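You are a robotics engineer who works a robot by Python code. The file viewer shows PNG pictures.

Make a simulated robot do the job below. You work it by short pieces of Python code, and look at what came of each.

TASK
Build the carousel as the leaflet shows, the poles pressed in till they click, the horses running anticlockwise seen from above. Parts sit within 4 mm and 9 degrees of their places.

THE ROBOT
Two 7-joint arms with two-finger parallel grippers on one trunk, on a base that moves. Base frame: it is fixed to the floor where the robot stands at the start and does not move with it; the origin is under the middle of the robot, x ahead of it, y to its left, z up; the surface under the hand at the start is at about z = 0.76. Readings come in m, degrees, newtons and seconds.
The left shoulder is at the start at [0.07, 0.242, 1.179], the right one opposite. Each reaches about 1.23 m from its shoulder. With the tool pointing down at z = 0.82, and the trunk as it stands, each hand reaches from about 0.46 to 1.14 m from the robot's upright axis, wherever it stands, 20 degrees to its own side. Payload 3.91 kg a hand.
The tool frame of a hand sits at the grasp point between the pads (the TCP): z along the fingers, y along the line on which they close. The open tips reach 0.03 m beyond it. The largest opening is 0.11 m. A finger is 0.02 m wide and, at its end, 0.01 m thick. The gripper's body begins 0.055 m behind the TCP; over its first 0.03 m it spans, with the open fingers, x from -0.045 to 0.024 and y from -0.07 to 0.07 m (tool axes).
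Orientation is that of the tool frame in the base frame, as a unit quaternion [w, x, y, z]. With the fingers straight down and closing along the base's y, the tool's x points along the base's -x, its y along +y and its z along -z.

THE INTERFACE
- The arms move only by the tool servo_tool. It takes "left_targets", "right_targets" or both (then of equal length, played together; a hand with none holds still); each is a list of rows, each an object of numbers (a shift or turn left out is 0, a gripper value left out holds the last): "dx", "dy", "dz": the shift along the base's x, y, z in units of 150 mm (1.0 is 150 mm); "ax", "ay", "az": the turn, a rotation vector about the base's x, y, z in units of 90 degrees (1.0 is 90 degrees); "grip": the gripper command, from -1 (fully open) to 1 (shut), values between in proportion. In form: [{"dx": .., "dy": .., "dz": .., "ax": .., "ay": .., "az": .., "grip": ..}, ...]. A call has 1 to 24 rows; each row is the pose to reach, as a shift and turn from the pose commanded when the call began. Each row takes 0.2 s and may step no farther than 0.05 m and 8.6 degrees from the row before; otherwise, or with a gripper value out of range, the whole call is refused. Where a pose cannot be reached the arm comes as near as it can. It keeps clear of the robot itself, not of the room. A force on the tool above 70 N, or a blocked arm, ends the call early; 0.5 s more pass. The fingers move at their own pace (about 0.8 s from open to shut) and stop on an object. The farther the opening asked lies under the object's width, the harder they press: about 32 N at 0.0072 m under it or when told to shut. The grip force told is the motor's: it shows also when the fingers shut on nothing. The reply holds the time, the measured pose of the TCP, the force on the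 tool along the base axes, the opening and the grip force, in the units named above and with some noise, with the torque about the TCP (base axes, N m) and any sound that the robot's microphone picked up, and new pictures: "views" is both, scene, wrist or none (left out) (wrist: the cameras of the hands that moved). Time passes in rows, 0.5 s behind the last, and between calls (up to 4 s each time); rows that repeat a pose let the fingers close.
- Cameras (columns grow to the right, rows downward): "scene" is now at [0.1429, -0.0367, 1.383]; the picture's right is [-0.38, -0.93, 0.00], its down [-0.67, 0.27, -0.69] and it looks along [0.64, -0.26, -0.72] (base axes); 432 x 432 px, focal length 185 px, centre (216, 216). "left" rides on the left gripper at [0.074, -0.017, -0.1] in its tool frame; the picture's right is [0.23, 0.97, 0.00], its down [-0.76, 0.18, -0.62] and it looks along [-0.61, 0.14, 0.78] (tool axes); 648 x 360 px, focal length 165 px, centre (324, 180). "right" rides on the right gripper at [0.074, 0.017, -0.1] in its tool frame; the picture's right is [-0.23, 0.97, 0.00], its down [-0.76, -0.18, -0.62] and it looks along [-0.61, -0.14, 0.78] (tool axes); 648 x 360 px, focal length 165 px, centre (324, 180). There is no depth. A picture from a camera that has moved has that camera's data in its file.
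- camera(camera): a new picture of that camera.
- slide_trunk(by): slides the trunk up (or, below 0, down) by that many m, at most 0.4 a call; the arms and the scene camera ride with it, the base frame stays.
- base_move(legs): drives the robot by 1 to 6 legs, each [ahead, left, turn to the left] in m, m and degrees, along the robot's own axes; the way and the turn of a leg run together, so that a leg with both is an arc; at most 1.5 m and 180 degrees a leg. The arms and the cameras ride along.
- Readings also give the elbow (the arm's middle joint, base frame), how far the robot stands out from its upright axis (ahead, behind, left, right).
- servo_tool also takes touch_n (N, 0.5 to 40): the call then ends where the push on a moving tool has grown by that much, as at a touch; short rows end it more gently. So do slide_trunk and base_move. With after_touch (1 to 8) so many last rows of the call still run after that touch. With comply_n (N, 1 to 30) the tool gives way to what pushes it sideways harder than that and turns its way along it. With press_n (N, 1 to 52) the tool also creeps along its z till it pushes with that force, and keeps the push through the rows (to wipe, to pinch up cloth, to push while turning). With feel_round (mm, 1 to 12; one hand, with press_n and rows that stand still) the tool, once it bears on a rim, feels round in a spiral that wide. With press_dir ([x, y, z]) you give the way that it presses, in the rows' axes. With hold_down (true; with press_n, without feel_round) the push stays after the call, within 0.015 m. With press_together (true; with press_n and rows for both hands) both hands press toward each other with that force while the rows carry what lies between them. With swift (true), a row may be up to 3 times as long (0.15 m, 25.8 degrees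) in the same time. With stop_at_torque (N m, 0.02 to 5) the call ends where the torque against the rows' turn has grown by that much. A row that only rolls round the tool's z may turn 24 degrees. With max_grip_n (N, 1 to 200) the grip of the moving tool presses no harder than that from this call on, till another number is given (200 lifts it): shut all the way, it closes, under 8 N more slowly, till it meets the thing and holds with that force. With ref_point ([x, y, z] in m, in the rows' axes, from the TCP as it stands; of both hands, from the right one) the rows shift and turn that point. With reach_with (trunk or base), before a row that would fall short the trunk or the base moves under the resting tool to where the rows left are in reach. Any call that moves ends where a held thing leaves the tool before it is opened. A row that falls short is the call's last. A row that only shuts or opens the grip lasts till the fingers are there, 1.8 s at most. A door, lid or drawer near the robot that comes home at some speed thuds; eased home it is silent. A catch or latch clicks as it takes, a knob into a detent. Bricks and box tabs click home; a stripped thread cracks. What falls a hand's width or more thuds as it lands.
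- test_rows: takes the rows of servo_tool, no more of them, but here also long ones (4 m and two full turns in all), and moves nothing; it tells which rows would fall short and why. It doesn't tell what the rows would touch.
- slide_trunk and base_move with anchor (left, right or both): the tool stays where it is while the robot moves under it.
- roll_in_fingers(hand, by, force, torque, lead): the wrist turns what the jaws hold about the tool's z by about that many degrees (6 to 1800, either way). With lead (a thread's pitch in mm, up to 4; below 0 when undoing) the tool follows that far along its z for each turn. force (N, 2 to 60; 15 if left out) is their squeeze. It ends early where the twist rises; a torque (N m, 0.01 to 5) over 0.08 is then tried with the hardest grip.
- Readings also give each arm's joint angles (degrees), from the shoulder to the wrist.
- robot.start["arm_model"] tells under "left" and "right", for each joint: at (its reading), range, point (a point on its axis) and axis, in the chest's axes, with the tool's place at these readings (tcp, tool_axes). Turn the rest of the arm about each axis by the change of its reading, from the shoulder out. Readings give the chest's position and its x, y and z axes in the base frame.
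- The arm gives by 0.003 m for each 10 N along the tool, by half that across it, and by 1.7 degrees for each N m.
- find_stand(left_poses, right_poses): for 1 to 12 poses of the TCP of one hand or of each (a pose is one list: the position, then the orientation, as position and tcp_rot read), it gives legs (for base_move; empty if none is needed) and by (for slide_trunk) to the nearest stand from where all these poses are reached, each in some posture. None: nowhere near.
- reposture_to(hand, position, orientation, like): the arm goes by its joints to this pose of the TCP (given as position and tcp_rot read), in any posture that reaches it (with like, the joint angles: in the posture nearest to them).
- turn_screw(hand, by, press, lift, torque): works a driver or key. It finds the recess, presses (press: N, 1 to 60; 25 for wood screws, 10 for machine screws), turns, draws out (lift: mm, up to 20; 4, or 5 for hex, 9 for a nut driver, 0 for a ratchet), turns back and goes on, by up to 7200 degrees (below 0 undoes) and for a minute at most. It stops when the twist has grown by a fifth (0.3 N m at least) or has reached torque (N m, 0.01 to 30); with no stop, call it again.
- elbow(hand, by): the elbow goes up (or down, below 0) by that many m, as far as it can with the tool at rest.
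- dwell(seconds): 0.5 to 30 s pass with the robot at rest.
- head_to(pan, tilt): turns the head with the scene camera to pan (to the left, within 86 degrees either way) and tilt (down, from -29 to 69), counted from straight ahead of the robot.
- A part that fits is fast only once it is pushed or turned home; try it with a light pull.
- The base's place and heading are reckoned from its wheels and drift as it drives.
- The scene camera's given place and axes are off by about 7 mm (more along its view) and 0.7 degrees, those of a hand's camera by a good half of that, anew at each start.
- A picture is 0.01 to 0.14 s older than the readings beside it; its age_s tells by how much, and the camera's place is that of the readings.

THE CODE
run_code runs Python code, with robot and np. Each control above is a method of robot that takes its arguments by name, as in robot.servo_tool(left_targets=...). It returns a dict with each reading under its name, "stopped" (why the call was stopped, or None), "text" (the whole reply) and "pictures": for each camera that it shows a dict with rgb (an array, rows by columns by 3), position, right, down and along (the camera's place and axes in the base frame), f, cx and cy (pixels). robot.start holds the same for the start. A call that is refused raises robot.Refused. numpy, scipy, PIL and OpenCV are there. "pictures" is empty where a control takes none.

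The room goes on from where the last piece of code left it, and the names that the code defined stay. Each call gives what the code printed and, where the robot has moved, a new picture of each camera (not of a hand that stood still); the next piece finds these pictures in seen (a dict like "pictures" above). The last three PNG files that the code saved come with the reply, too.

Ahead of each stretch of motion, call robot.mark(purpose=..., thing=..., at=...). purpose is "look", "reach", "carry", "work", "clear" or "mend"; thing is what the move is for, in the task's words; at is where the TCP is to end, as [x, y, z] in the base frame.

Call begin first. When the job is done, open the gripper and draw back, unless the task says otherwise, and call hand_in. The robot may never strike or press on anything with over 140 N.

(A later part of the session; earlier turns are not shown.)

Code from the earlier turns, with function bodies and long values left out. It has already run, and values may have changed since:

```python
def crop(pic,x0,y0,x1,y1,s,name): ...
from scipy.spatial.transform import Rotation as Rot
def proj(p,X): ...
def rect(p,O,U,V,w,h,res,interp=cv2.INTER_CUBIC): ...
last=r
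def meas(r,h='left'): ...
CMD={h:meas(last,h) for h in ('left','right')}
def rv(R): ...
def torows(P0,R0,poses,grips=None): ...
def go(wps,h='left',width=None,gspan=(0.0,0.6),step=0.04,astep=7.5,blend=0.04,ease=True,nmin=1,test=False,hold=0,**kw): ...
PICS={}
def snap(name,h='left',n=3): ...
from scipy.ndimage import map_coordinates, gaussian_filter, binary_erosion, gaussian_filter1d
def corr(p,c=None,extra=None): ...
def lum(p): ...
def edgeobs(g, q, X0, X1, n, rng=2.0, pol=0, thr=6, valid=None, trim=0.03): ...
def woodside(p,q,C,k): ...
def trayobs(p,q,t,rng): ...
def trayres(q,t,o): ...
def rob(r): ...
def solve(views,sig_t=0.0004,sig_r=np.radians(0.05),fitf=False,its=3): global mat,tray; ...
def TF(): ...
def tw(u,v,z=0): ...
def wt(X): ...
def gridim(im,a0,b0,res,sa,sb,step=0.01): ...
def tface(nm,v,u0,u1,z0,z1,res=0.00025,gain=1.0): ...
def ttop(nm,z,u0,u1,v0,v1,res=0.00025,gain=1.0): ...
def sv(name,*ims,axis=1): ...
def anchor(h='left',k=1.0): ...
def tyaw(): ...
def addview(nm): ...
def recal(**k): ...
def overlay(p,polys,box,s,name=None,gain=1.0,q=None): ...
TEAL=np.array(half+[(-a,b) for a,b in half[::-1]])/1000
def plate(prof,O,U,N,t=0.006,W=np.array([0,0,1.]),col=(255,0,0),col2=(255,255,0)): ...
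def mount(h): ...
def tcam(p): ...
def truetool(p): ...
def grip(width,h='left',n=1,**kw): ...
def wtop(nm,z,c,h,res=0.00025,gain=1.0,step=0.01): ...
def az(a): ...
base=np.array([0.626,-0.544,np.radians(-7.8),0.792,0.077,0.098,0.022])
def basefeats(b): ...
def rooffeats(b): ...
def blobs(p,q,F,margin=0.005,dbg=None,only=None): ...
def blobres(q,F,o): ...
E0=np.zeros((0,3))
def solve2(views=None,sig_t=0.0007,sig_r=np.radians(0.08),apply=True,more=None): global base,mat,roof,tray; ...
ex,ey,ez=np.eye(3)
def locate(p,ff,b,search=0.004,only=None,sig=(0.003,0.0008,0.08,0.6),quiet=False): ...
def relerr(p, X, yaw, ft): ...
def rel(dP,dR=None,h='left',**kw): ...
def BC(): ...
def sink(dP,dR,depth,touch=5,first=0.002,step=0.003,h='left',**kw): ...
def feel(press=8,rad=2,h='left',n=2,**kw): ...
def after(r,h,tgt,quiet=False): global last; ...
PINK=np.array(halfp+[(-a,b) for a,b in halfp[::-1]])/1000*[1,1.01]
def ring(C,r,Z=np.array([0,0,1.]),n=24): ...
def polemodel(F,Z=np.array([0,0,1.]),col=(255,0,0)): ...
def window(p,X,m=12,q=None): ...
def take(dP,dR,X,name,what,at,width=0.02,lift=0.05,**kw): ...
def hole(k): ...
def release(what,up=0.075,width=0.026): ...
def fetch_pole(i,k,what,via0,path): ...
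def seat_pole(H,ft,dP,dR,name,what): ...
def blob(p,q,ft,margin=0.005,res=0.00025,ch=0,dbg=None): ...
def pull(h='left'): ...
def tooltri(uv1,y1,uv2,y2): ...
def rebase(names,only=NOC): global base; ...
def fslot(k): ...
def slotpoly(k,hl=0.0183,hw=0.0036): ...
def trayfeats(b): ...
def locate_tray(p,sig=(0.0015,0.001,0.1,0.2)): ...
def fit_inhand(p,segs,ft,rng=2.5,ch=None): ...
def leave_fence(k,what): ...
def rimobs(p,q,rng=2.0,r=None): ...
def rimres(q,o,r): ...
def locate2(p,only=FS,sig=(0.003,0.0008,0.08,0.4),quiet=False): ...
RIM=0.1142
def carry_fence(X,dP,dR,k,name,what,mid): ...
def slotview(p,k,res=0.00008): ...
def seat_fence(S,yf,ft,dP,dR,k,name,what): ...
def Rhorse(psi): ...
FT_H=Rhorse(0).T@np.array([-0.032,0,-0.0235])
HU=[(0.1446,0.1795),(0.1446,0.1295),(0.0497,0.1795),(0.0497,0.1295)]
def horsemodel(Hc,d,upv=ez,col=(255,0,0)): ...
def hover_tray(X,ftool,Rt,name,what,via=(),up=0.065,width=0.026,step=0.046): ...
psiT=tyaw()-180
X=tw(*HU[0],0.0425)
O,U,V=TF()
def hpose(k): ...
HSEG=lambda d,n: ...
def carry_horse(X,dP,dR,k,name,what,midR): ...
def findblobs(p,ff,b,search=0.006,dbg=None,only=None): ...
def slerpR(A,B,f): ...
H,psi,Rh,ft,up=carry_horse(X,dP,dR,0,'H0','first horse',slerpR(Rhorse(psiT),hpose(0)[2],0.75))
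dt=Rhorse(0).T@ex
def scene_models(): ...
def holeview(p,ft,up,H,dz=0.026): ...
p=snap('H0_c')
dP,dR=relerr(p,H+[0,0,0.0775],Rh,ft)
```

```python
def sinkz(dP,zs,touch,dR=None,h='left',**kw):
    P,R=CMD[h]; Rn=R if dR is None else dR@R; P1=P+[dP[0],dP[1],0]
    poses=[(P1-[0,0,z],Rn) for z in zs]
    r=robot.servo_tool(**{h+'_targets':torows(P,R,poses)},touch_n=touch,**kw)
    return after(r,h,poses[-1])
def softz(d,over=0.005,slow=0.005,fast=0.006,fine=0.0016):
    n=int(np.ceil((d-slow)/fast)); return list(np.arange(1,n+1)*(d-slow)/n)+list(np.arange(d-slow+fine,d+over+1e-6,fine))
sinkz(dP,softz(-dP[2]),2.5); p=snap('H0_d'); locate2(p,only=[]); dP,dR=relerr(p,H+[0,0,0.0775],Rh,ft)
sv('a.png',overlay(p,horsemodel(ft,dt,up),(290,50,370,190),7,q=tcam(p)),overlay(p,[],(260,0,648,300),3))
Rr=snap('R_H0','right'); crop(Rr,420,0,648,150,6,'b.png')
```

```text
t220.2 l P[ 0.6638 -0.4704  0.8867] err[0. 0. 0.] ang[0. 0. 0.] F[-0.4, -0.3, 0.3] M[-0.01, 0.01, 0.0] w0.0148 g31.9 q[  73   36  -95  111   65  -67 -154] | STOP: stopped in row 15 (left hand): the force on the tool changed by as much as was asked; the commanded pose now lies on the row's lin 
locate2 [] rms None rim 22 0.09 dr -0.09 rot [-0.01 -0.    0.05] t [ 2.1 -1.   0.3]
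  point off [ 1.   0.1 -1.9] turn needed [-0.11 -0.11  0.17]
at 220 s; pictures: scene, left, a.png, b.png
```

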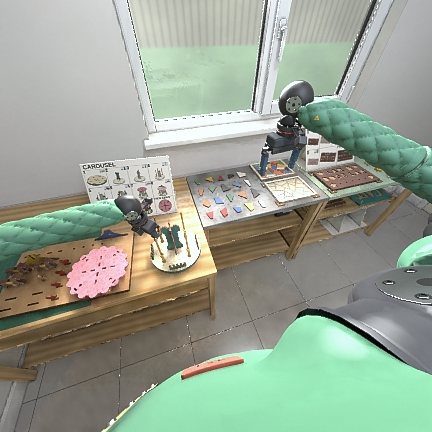

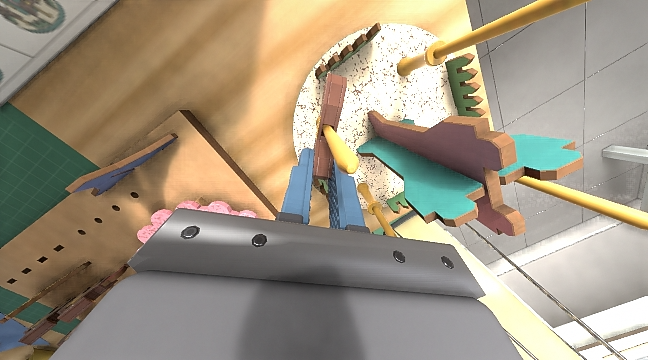

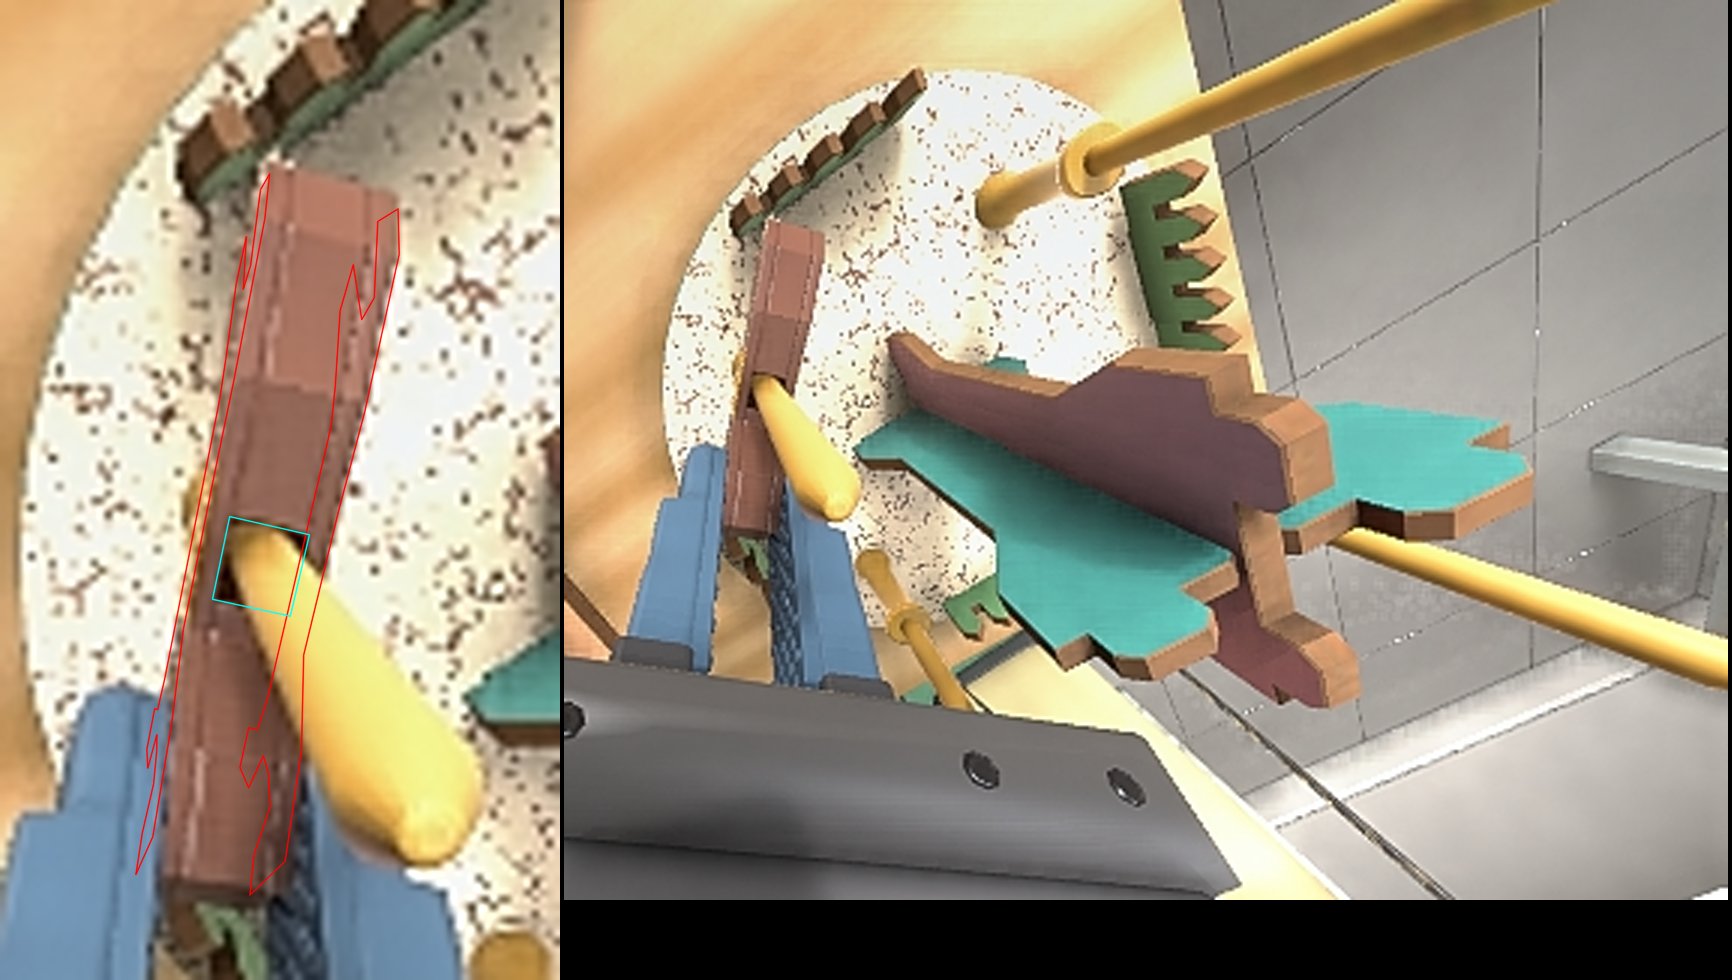

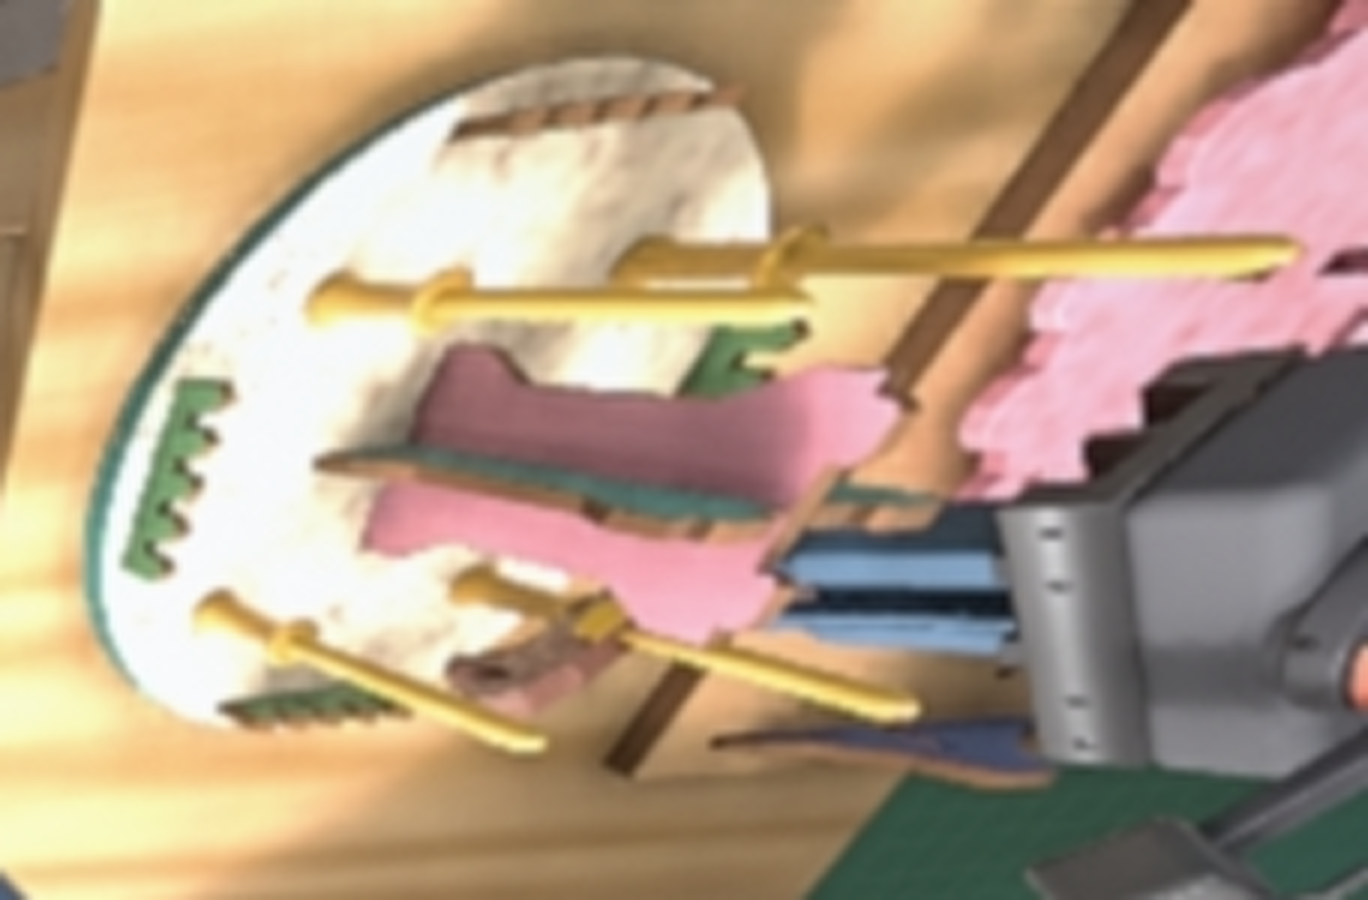

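```python
def leave_horse(k,what,name):
    H,psi,Rh=hpose(k); P=meas(last)[0]; d=az(np.radians(psi))
    robot.mark(purpose='clear',thing=what,at=(P+d*0.012+[0,0,0.125]).tolist()); grip(0.032); P,R=CMD['left']
    go([(P+d*0.012+[0,0,0.125],R)],step=0.035); p=snap(name); locate2(p,only=[])
    sv('c.png',overlay(p,horsemodel(H+[0,0,0.0756],d),(280,50,400,180),8),overlay(p,[],(280,50,400,180),8))
leave_horse(0,'first horse','H0_e')
```

```text
t220.9 l P[ 0.6634 -0.4701  0.8868] err[-0.4  0.3  0.1] ang[0. 0. 0.] F[1.0, 0.8, -1.1] M[0.0, 0.04, 0.0] w0.0317 g0.0 q[  73   36  -95  111   65  -68 -154]  
t222.3 l P[ 0.6555 -0.4621  1.0119] err[-0.9 -1.2  0.2] ang[0. 0. 0.] F[1.2, 0.2, 0.8] M[0.0, -0.02, -0.01] w0.0317 g0.1 q[  80   38  -90  117   73  -74 -153]  
locate2 [] rms None rim 31 0.08 dr 0.04 rot [-0.   -0.02  0.09] t [ 3.3 -1.6 -0.1]
at 222 s; pictures: scene, left, c.png
```

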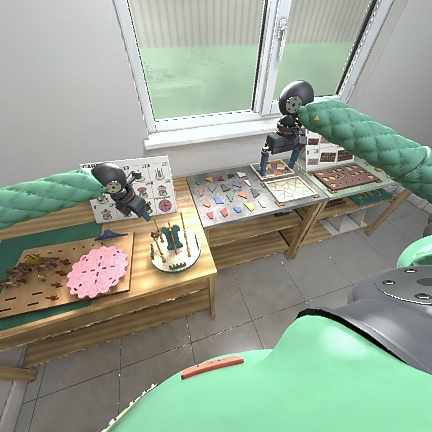

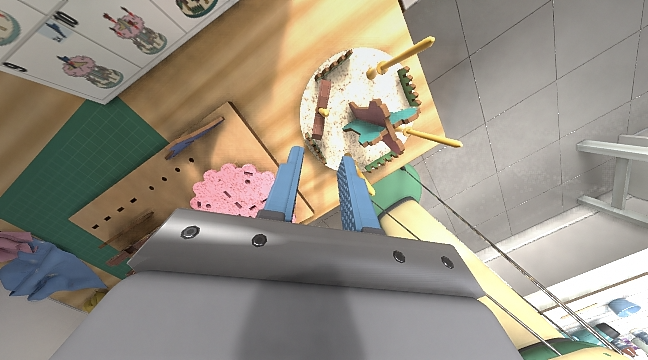

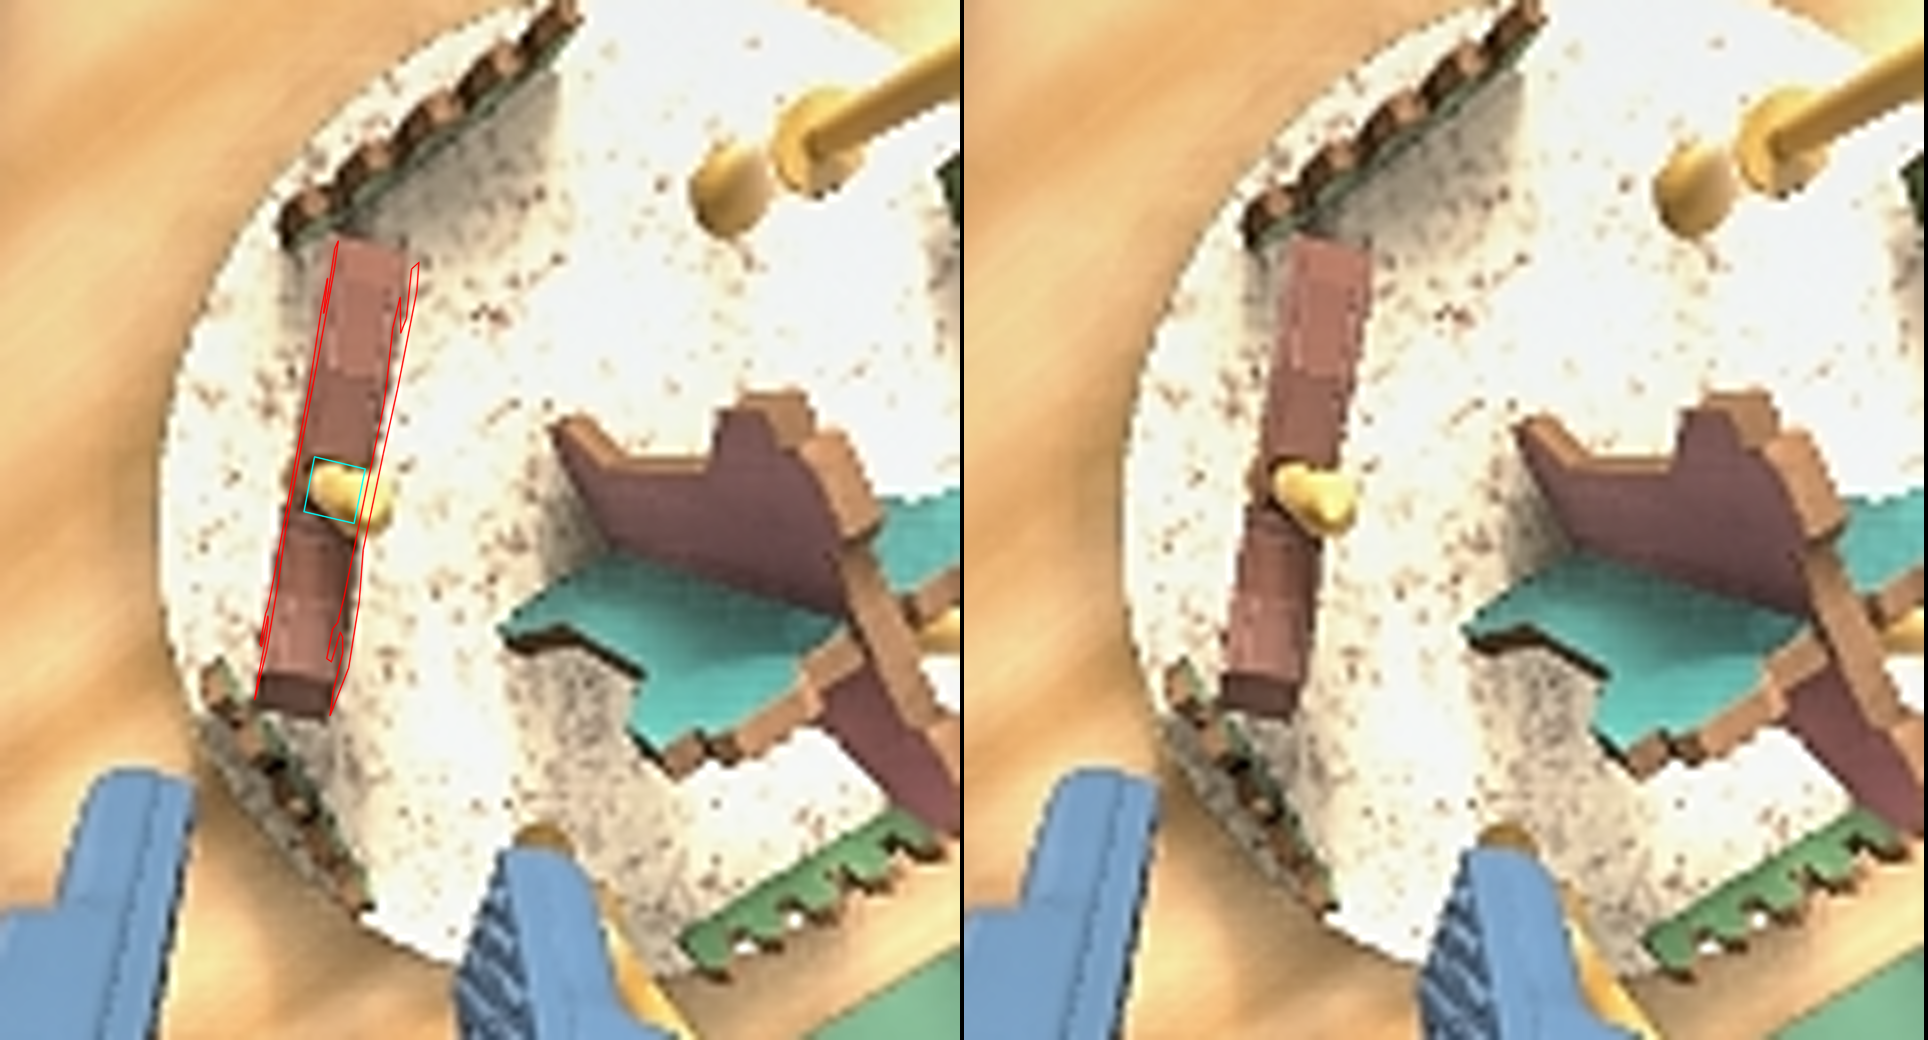

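```python
def fetch_horse(i,k,what):
    X=tw(*HU[i],0.0425); R0=CMD['left'][1]; P=CMD['left'][0]; RT=Rhorse(psiT)
    dP,dR=hover_tray(X,FT_H,RT,'H%d_h'%i,what,via=[((0.66,-0.34,1.03),slerpR(R0,RT,0.42 if P[1]<-0.53 else 0.3))],up=0.055,width=0.032)
    p=PICS['H%d_h'%i]; sv('c.png',overlay(p,horsemodel(X,U),(280,60,380,200),5,gain=1.3))
    assert np.linalg.norm(dP[:2])<0.006
    H,psi,Rh,ft,up=carry_horse(X,dP,dR,k,'H%d'%i,what,slerpR(RT,hpose(k)[2],0.75))
    ft[1]=0.3*ft[1]-0.0002
    p=PICS['H%d_a'%i]; dP,dR=relerr(p,H+[0,0,0.194],Rh,ft)
    assert np.linalg.norm(dP[:2])<0.006
    rel(dP,dR,step=0.012); p=snap('H%d_b'%i); locate2(p,only=[]); dP,dR=relerr(p,H+[0,0,0.194],Rh,ft)
    sv('a.png',overlay(p,horsemodel(ft,dt,up),(290,50,370,190),5,q=tcam(p)),overlay(p,polemodel(H),(305,105,350,150),12),holeview(p,ft,up,H))
    return H,psi,Rh,ft,up,dP,dR
H,psi,Rh,ft,up,dP,dR=fetch_horse(1,1,'second horse')
```

```text
t226.4 l P[ 0.7269 -0.0527  0.9047] err[ 2.   3.5 -0.8] ang[ 0.15 -0.11  0.  ] F[-0.8, 0.5, 0.3] M[-0.01, 0.01, 0.01] w0.0317 g0.0 q[ 69  60 -85 102  64 -87 -55]  
locate_tray 150 33 0 0 rms 0.82 rot [-0.03 -0.05  0.15] t [1.7 2.3 0.8]
  point off [ 3.2  4.4 54.7] turn needed [-0.08  0.06 -0.09]
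t227.6 l P[ 0.7216 -0.0594  0.8507] err[-0.   1.2 -0.1] ang[0.35 0.23 0.06] F[-0.6, 0.7, -0.1] M[0.01, -0.01, 0.0] w0.0288 g0.0 q[ 67  58 -87 100  62 -84 -54]  
t228.4 l P[ 0.7217 -0.0596  0.8505] err[ 0.1  1.  -0.3] ang[0.35 0.23 0.06] F[-0.3, -0.5, -0.8] M[-0.03, 0.01, -0.01] w0.0147 g31.7 q[ 67  58 -87 100  62 -84 -54]  
locate_tray 124 27 0 6 rms 0.99 rot [ 0.03  0.02 -0.05] t [2.1 2.7 0.3]
seated foot in tool [0.0262 0.0008 0.032 ] U [-9.650e-01 -7.000e-04 -2.621e-01] up [ 0.2621 -0.0063 -0.965 ]
t232.1 l P[ 0.5498 -0.5009  1.0335] err[1.3 1.6 1.4] ang[0.13 0.09 0.17] F[0.0, -0.4, 0.4] M[0.0, -0.05, -0.01] w0.0147 g32.0 q[ 84  28 -94 126  71 -99 -44]  
locate2 [] rms None rim 16 0.13 dr 0.02 rot [ 0.01 -0.    0.08] t [ 2.2  1.6 -0. ]
  point off [ 1.5  4.4 28.6] turn needed [-0.22 -0.16 -0.38]
t233.4 l P[ 0.548  -0.5072  1.0026] err[ 1.3 -0.6 -0.9] ang[ 0.33 -0.23  0.03] F[0.9, 0.4, -1.0] M[0.0, 0.02, -0.01] w0.0147 g32.2 q[ 82  27 -96 125  68 -97 -44]  
locate2 [] rms None rim 12 0.12 dr 0.03 rot [ 0.01 -0.    0.07] t [ 1.6  1.8 -0.1]
  point off [-0.1 -2.1 -1.5] turn needed [-0.08  0.43  0.27]
at 233 s; pictures: scene, left, c.png, a.png
```

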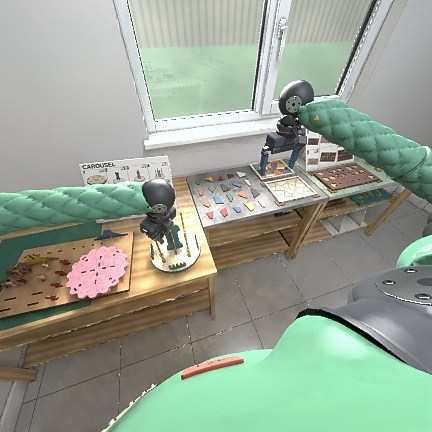

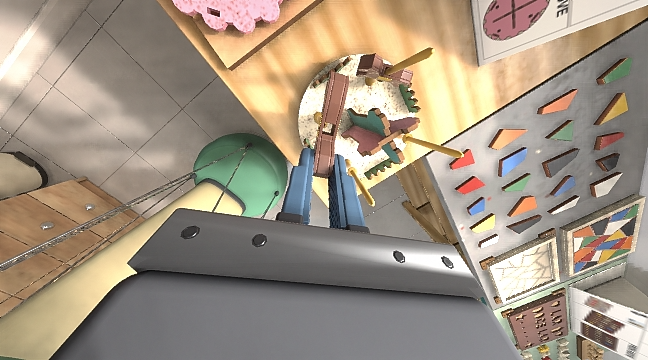

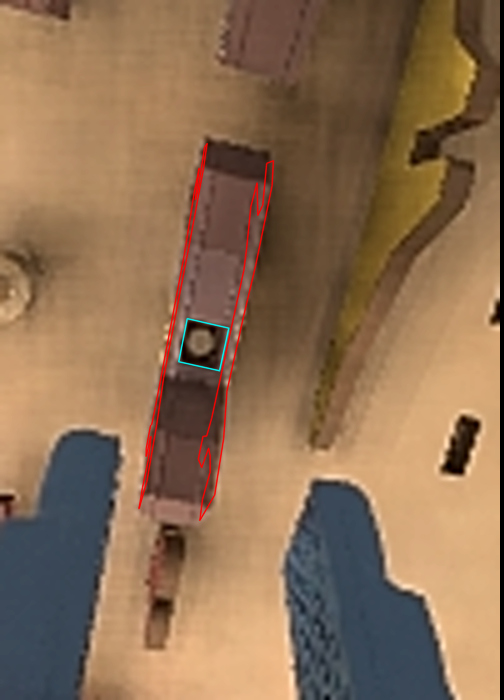

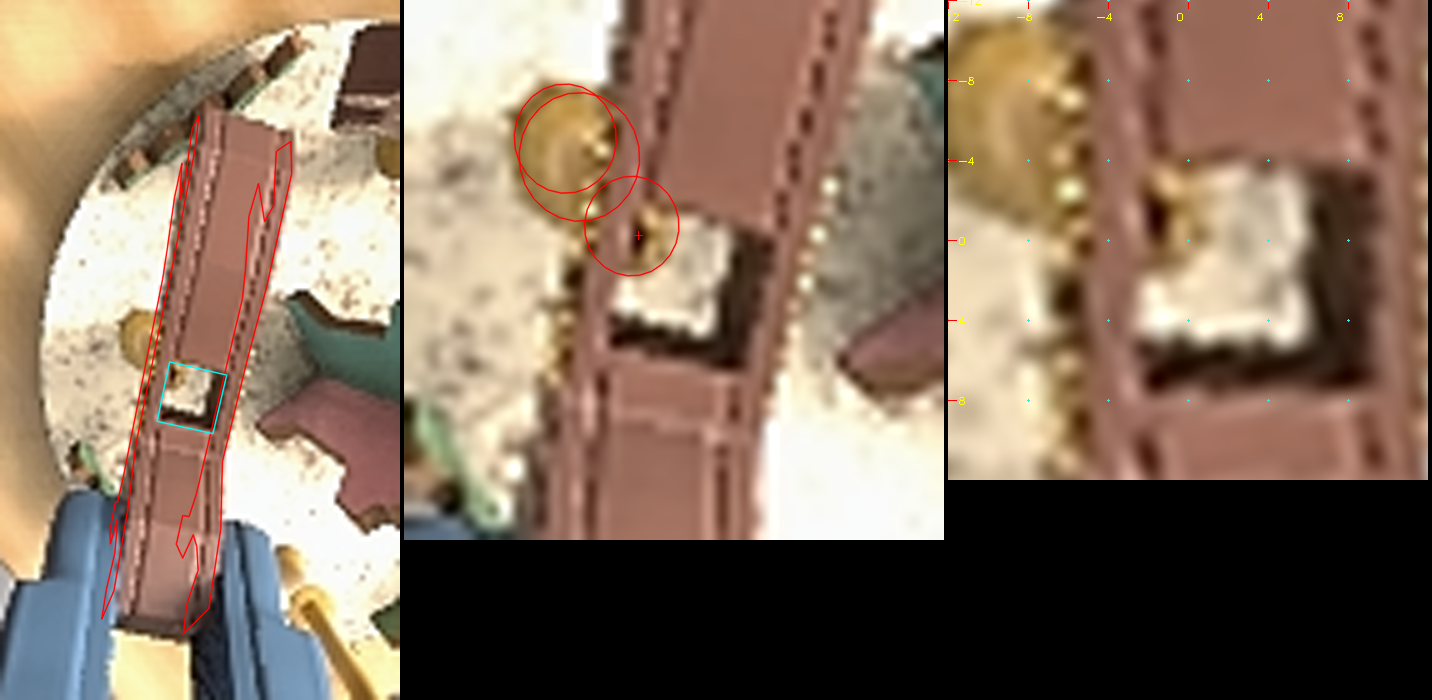

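```python
def seat_horse(H,Rh,ft,up,dP,k,name,what):
    robot.mark(purpose='work',thing=what,at=(H+[0,0,0.0756]-Rh@ft).tolist())
    r=sinkz(dP,[0.0005,0.003]+list(np.arange(1,8)*0.006+0.003),4); p=snap(name+'_c'); locate2(p,only=[]); dP,dR=relerr(p,H+[0,0,0.0756],Rh,ft)
    if not r['stopped']:
        r=sinkz(dP,softz(-dP[2]),2.5); p=snap(name+'_d'); locate2(p,only=[]); dP,dR=relerr(p,H+[0,0,0.0756],Rh,ft)
    sv('a.png',overlay(p,horsemodel(ft,dt,up),(290,50,370,190),5,q=tcam(p)))
    return dP
dP=seat_horse(H,Rh,ft,up,dP,1,'H1','second horse')
if abs(dP[2])<0.0025: leave_horse(1,'second horse','H1_e')
```

```text
t235.9 l P[ 0.5482 -0.5042  0.9568] err[ 1.1  0.4 -1.7] ang[ 0.33 -0.23  0.03] F[-0.1, -0.6, -0.6] M[0.0, 0.04, 0.03] w0.0147 g32.0 q[ 79  27 -98 124  64 -95 -45]  
locate2 [] rms None rim 8 0.14 dr 0.14 rot [ 0.02 -0.    0.08] t [ 2.2  1.9 -0.4]
  point off [ 0.4  0.9 72.5] turn needed [-0.1   0.39  0.37]
t237.0 l P[ 0.5478 -0.5046  0.9524] err[0. 0. 0.] ang[0. 0. 0.] F[0.8, 0.9, 0.3] M[0.03, -0.01, 0.01] w0.0147 g32.1 q[ 79  27 -98 123  63 -95 -44] | STOP: stopped in row 3 (left hand): the force on the tool changed by as much as was asked; the commanded pose now lies on the row's line 
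locate2 [] rms None rim 11 0.18 dr 0.1 rot [ 0.01 -0.01  0.12] t [ 3.   3.  -0.3]
  point off [ 0.4  0.1 66.7] turn needed [0.01 0.37 0.09]
at 237 s; pictures: scene, left, a.png
```

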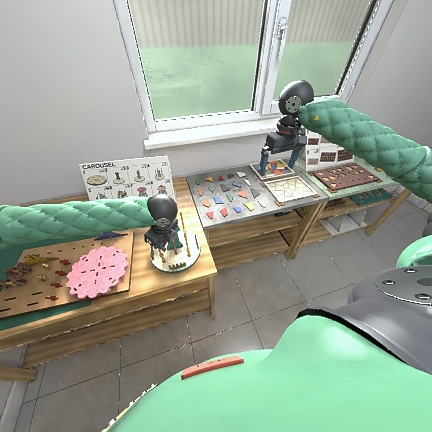

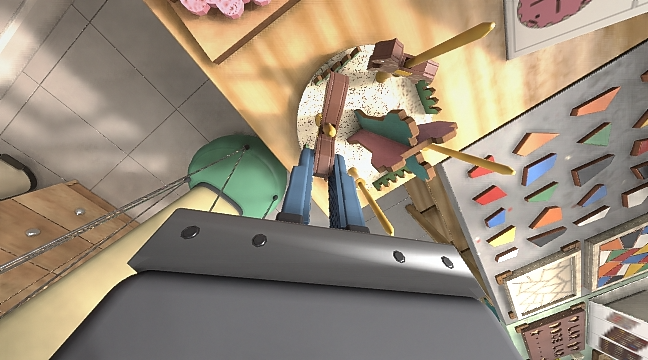

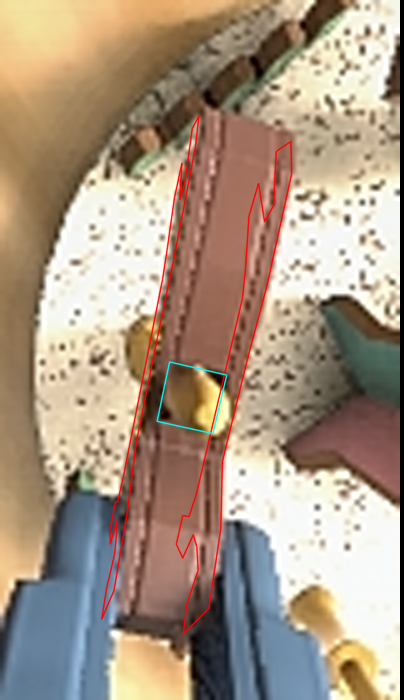

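```python
r=sinkz([0.0003,0.0003],softz(-dP[2]),4); p=snap('H1_d'); locate2(p,only=[]); dP,dR=relerr(p,H+[0,0,0.0756],Rh,ft)
sv('a.png',overlay(p,horsemodel(ft,dt,up),(290,50,370,190),5,q=tcam(p)))
if abs(dP[2])<0.0025: leave_horse(1,'second horse','H1_e')
```

```text
t241.1 l P[ 0.5471 -0.5055  0.8859] err[0. 0. 0.] ang[0. 0. 0.] F[-1.0, 1.1, 1.7] M[0.14, 0.0, 0.05] w0.0146 g31.8 q[  75   26 -102  120   57  -92  -45] | STOP: stopped in row 17 (left hand): the force on the tool changed by as much as was asked; the commanded pose now lies on the row's lin 
locate2 [] rms None rim 3 0.05 dr 0.12 rot [ 0.01 -0.01  0.08] t [ 2.4  1.4 -0.5]
  point off [ 0.1 -0.2  0.8] turn needed [-0.14  0.33  0.23]
t241.7 l P[ 0.5474 -0.506   0.8856] err[ 0.3 -0.5 -0.3] ang[-0.34  0.24  0.09] F[0.4, 0.3, -0.2] M[0.02, -0.01, -0.02] w0.0314 g0.0 q[  75   26 -102  120   58  -92  -45]  
t243.2 l P[ 0.538  -0.5117  1.0122] err[0.4 1.2 1.3] ang[-0.34  0.24  0.09] F[0.6, -0.4, -0.3] M[0.01, 0.03, 0.02] w0.0314 g0.0 q[ 81  26 -94 126  68 -99 -43]  
locate2 [] rms None rim 9 0.04 dr 0.0 rot [ 0.01 -0.01  0.08] t [2.6 1.1 0. ]
at 243 s; pictures: scene, left, a.png, c.png
```

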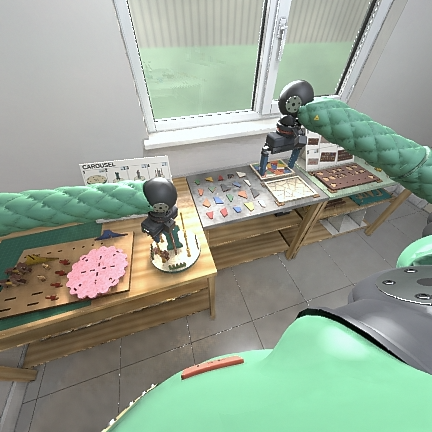

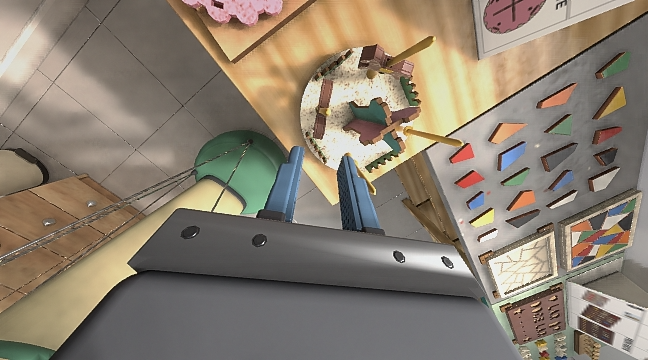

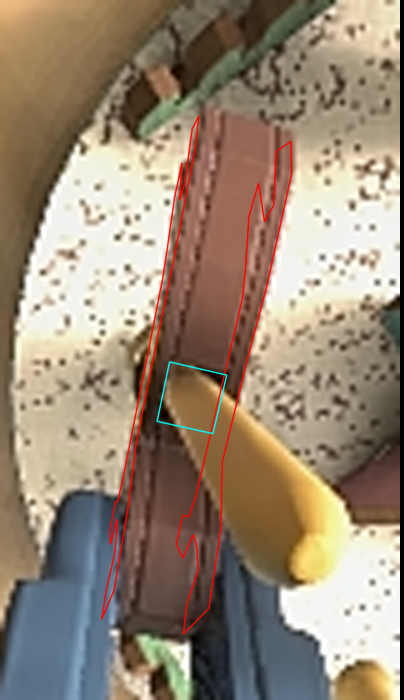

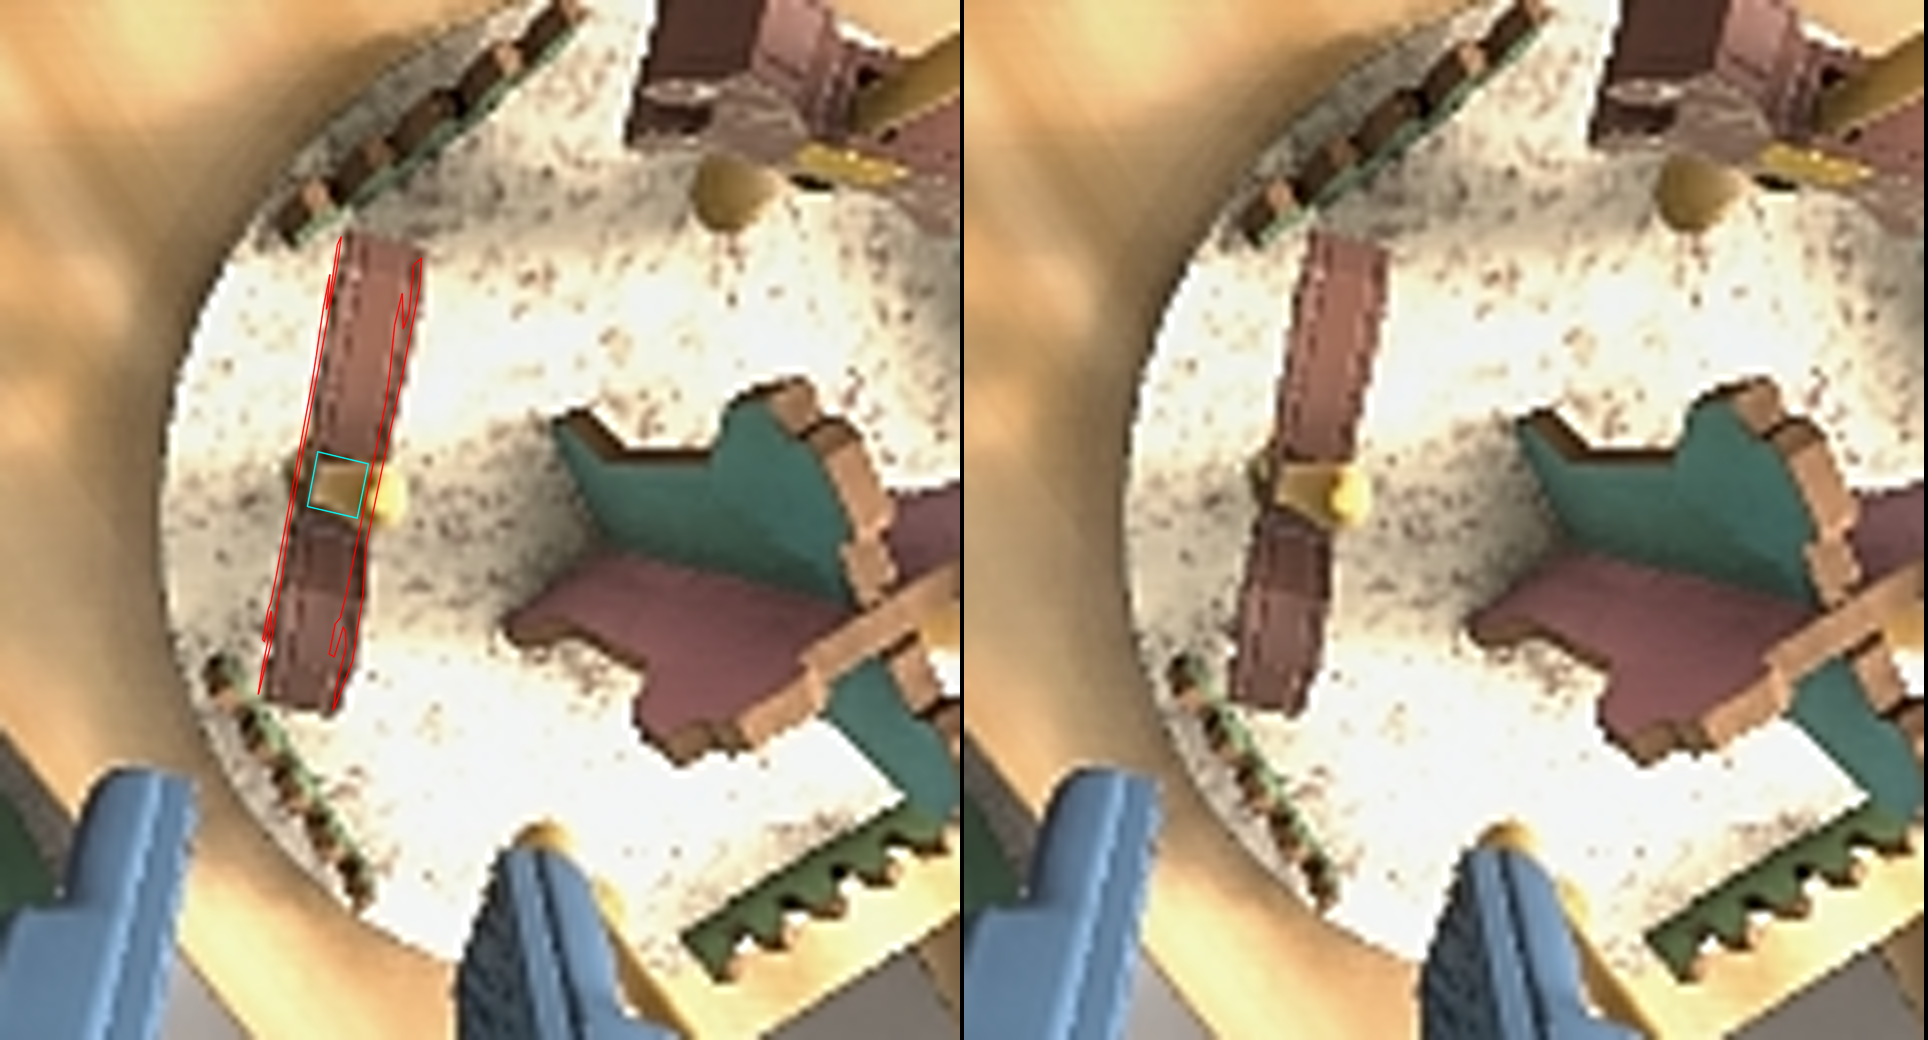

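```python
def rimobs(p,q,rng=2.0,r=None):
    r=r or RIM; g=gaussian_filter(p['rgb'][...,2].astype(float),0.4); out=[]; C=BC()
    for a in np.radians(np.arange(0,360,4)):
        A=C+r*az(a-0.03); B=C+r*az(a+0.03)
        pin=proj(q,np.array([C+(r-d)*az(a+e) for d in (0.002,0.0035,0.005) for e in (-0.03,0,0.03)]))
        if ((A-q['position'])@q['along'])<0.03 or pin.min()<1 or pin[:,0].max()>646 or pin[:,1].max()>358: continue
        ci=np.array([map_coordinates(p['rgb'][...,k].astype(float),[pin[:,1],pin[:,0]],order=1) for k in range(3)]); ci=np.median(ci,1)
        if not(ci[2]>105 and ci[2]>0.77*ci[0] and ci[1]>0.9*ci[0] and ci[2]<1.1*ci[0] and ci[1]<1.1*ci[0]): continue
        po=proj(q,C+(r+0.004)*az(a)); co=p['rgb'][int(np.clip(po[1]+.5,0,359)),int(np.clip(po[0]+.5,0,647))].astype(float)
        if not((co[0]>1.2*co[2] and co[0]>70 and co[2]>0.35*co[0] and co[1]>0.68*co[0]) or (co[1]>1.1*co[0] and co[2]>co[0])): continue
        o=edgeobs(g,q,A,B,1,rng,0,12,trim=0)
        if len(o): out.append(np.r_[a,o[0,2:4]])
    return np.array(out).reshape(-1,3)
for n in ['H1_b','H1_c','H1_d','H1_e']: locate2(PICS[n],only=[])
def seat_horse(H,Rh,ft,up,dP,k,name,what):
    robot.mark(purpose='work',thing=what,at=(H+[0,0,0.0756]-Rh@ft).tolist())
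    r=sinkz(dP,[0.0005,0.003]+list(np.arange(1,8)*0.006+0.003),4); p=snap(name+'_c'); locate2(p,only=[]); dP,dR=relerr(p,H+[0,0,0.0756],Rh,ft)
    if not r['stopped']:
        r=sinkz(dP*0.5,softz(-dP[2]),4); p=snap(name+'_d'); locate2(p,only=[]); dP,dR=relerr(p,H+[0,0,0.0756],Rh,ft)
    sv('a.png',overlay(p,horsemodel(ft,dt,up),(290,50,370,190),5,q=tcam(p)))
    return dP
H,psi,Rh,ft,up,dP,dR=fetch_horse(2,2,'third horse')
```

```text
locate2 [] rms None rim 27 0.16 dr -0.09 rot [0.01 0.   0.07] t [1.7 1.6 0.2]
locate2 [] rms None rim 18 0.12 dr 0.11 rot [ 0.02 -0.    0.08] t [ 2.2  1.7 -0.3]
locate2 [] rms None rim 18 0.09 dr -0.07 rot [ 0.   -0.01  0.08] t [2.3 1.1 0.3]
locate2 [] rms None rim 28 0.08 dr 0.03 rot [ 0.01 -0.01  0.08] t [ 2.5  1.2 -0.1]
t247.0 l P[0.6913 0.0468 0.9042] err[ 0.6  1.4 -1.3] ang[-0.07  0.06 -0.55] F[-0.6, 0.4, -1.1] M[-0.02, -0.04, -0.01] w0.0314 g0.0 q[ 75  69 -94 102  66 -80 -62]  
locate_tray 278 54 0 6 rms 0.83 rot [ 0.05  0.02 -0.03] t [0.8 1.3 0.4]
  point off [ 1.1  2.8 55.1] turn needed [-0.04  0.07  0.44]
t248.1 l P[0.6902 0.0437 0.8509] err[0.3 1.2 0.5] ang[ 0.14  0.08 -0.49] F[0.4, -0.1, 0.0] M[0.01, -0.01, 0.01] w0.0285 g0.1 q[ 73  67 -97 100  65 -76 -60]  
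t248.9 l P[0.6903 0.0432 0.8512] err[0.4 0.7 0.8] ang[-0.13 -0.17 -0.28] F[-0.6, 0.4, -0.7] M[0.03, 0.0, 0.01] w0.0149 g31.8 q[ 73  67 -97 100  65 -76 -59]  
locate_tray 199 44 0 7 rms 0.97 rot [ 0.05 -0.01 -0.02] t [ 1.3  3.1 -0.5]
seated foot in tool [ 0.0258 -0.0003  0.0315] U [-0.9664 -0.0024 -0.257 ] up [ 0.257   0.0045 -0.9664]
t254.4 l P[ 0.5826 -0.617   1.0311] err[-0.   0.5 -0.6] ang[ 0.19  0.01 -0.32] F[0.3, 0.1, 0.2] M[-0.02, 0.03, 0.01] w0.0144 g31.4 q[ 85  14 -93 105  93 -99  39]  
locate2 [] rms None rim 25 0.1 dr 0.09 rot [-0.    0.02  0.05] t [-1.7  1.  -0.2]
  point off [ 0.3  1.9 28. ] turn needed [-0.22 -0.02  0.29]
t255.7 l P[ 0.5818 -0.6178  1.0029] err[-0.6  1.3 -0.9] ang[ 0.35  0.03 -0.09] F[1.1, 0.3, -0.9] M[0.03, -0.02, 0.04] w0.0144 g32.6 q[ 84  14 -95 104  92 -97  39]  
locate2 [] rms None rim 22 0.07 dr -0.07 rot [-0. -0.  0.] t [0.3 0.3 0.2]
  point off [-0.4  0.6 -0.7] turn needed [-0.31 -0.06 -0.16]
at 256 s; pictures: scene, left, c.png, a.png
```

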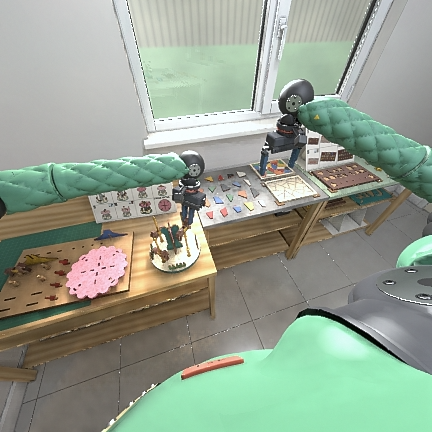

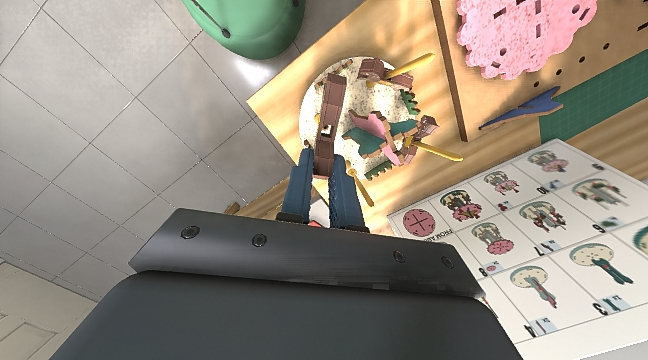

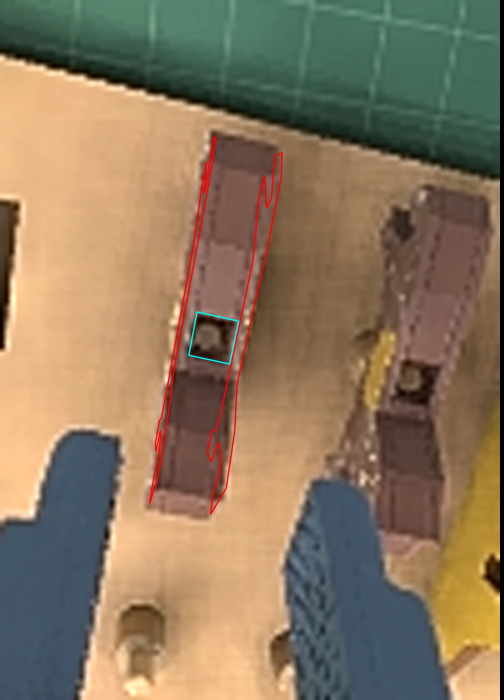

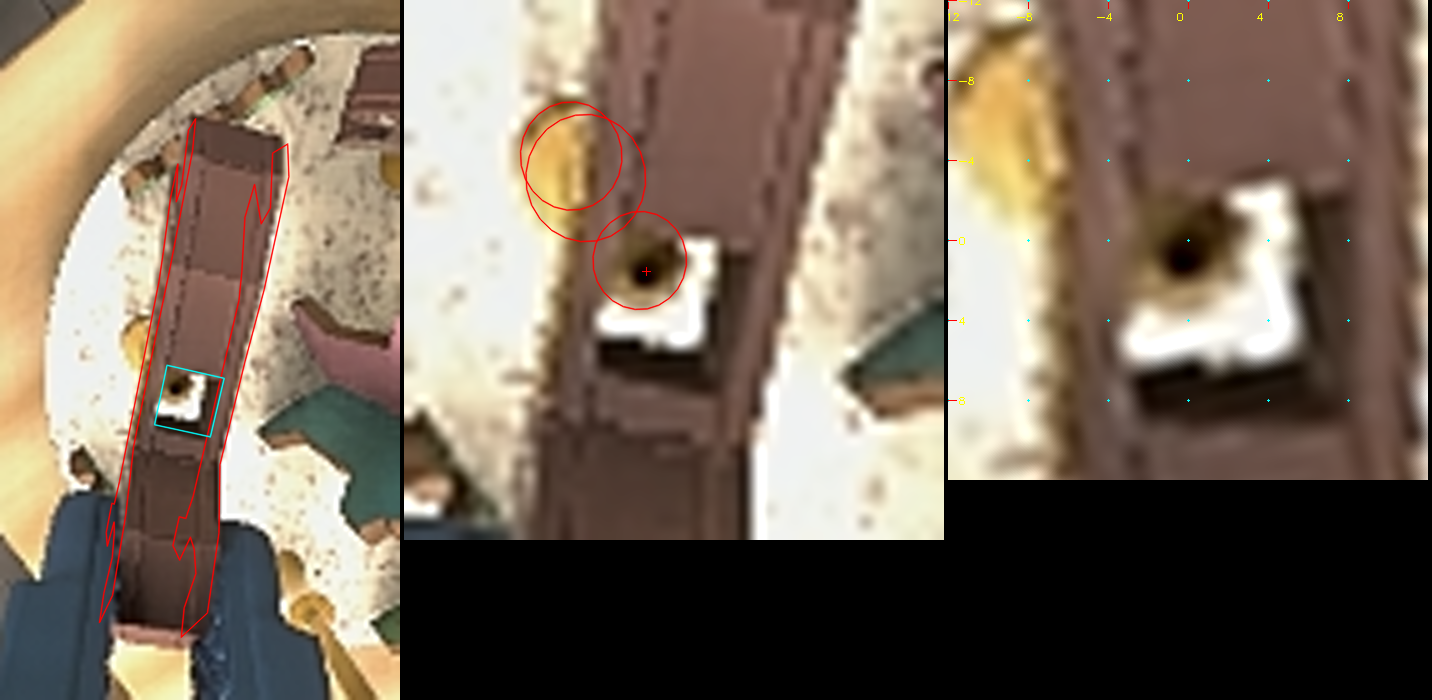

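```python
dP=seat_horse(H,Rh,ft,up,dP*0.6,2,'H2','third horse')
if abs(dP[2])<0.0025: leave_horse(2,'third horse','H2_e')
```

```text
t258.2 l P[ 0.5827 -0.6175  0.9586] err[ 0.   2.  -0.2] ang[ 0.5   0.1  -0.14] F[-0.7, -1.1, -0.2] M[-0.05, -0.03, -0.02] w0.0144 g31.4 q[ 81  13 -97 103  88 -95  38]  
locate2 [] rms None rim 20 0.1 dr 0.03 rot [0.   0.01 0.04] t [-1.9  0.4 -0.1]
  point off [-0.   0.2 73.5] turn needed [-0.32  0.03 -0.22]
t262.6 l P[ 0.5825 -0.6191  0.8858] err[0. 0. 0.] ang[0. 0. 0.] F[-1.0, 0.4, 0.1] M[-0.02, -0.01, -0.02] w0.0144 g32.3 q[  77   13 -100  100   84  -92   37] | STOP: stopped in row 17 (left hand): the force on the tool changed by as much as was asked; the commanded pose now lies on the row's lin 
locate2 [] rms None rim 17 0.1 dr -0.03 rot [0.01 0.01 0.05] t [-1.6  1.1  0.1]
  point off [-0.3 -0.   0.6] turn needed [-0.2   0.02 -0.25]
t263.1 l P[ 0.5823 -0.6194  0.8853] err[-0.2 -0.3 -0.5] ang[-0.11  0.04  0.06] F[-0.4, 0.0, -0.8] M[-0.01, -0.02, 0.01] w0.0316 g0.1 q[  77   12 -100  100   84  -92   37]  
t264.7 l P[ 0.5895 -0.6298  1.011 ] err[-0.4 -1.2  0.2] ang[-0.16 -0.07  0.06] F[-0.7, -0.5, 0.3] M[0.03, 0.02, 0.04] w0.0316 g0.1 q[ 84  13 -94 103  92 -98  39]  
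locate2 [] rms None rim 31 0.13 dr 0.02 rot [0.   0.01 0.04] t [-0.8  1.2 -0. ]
at 265 s; pictures: scene, left, a.png, c.png
```

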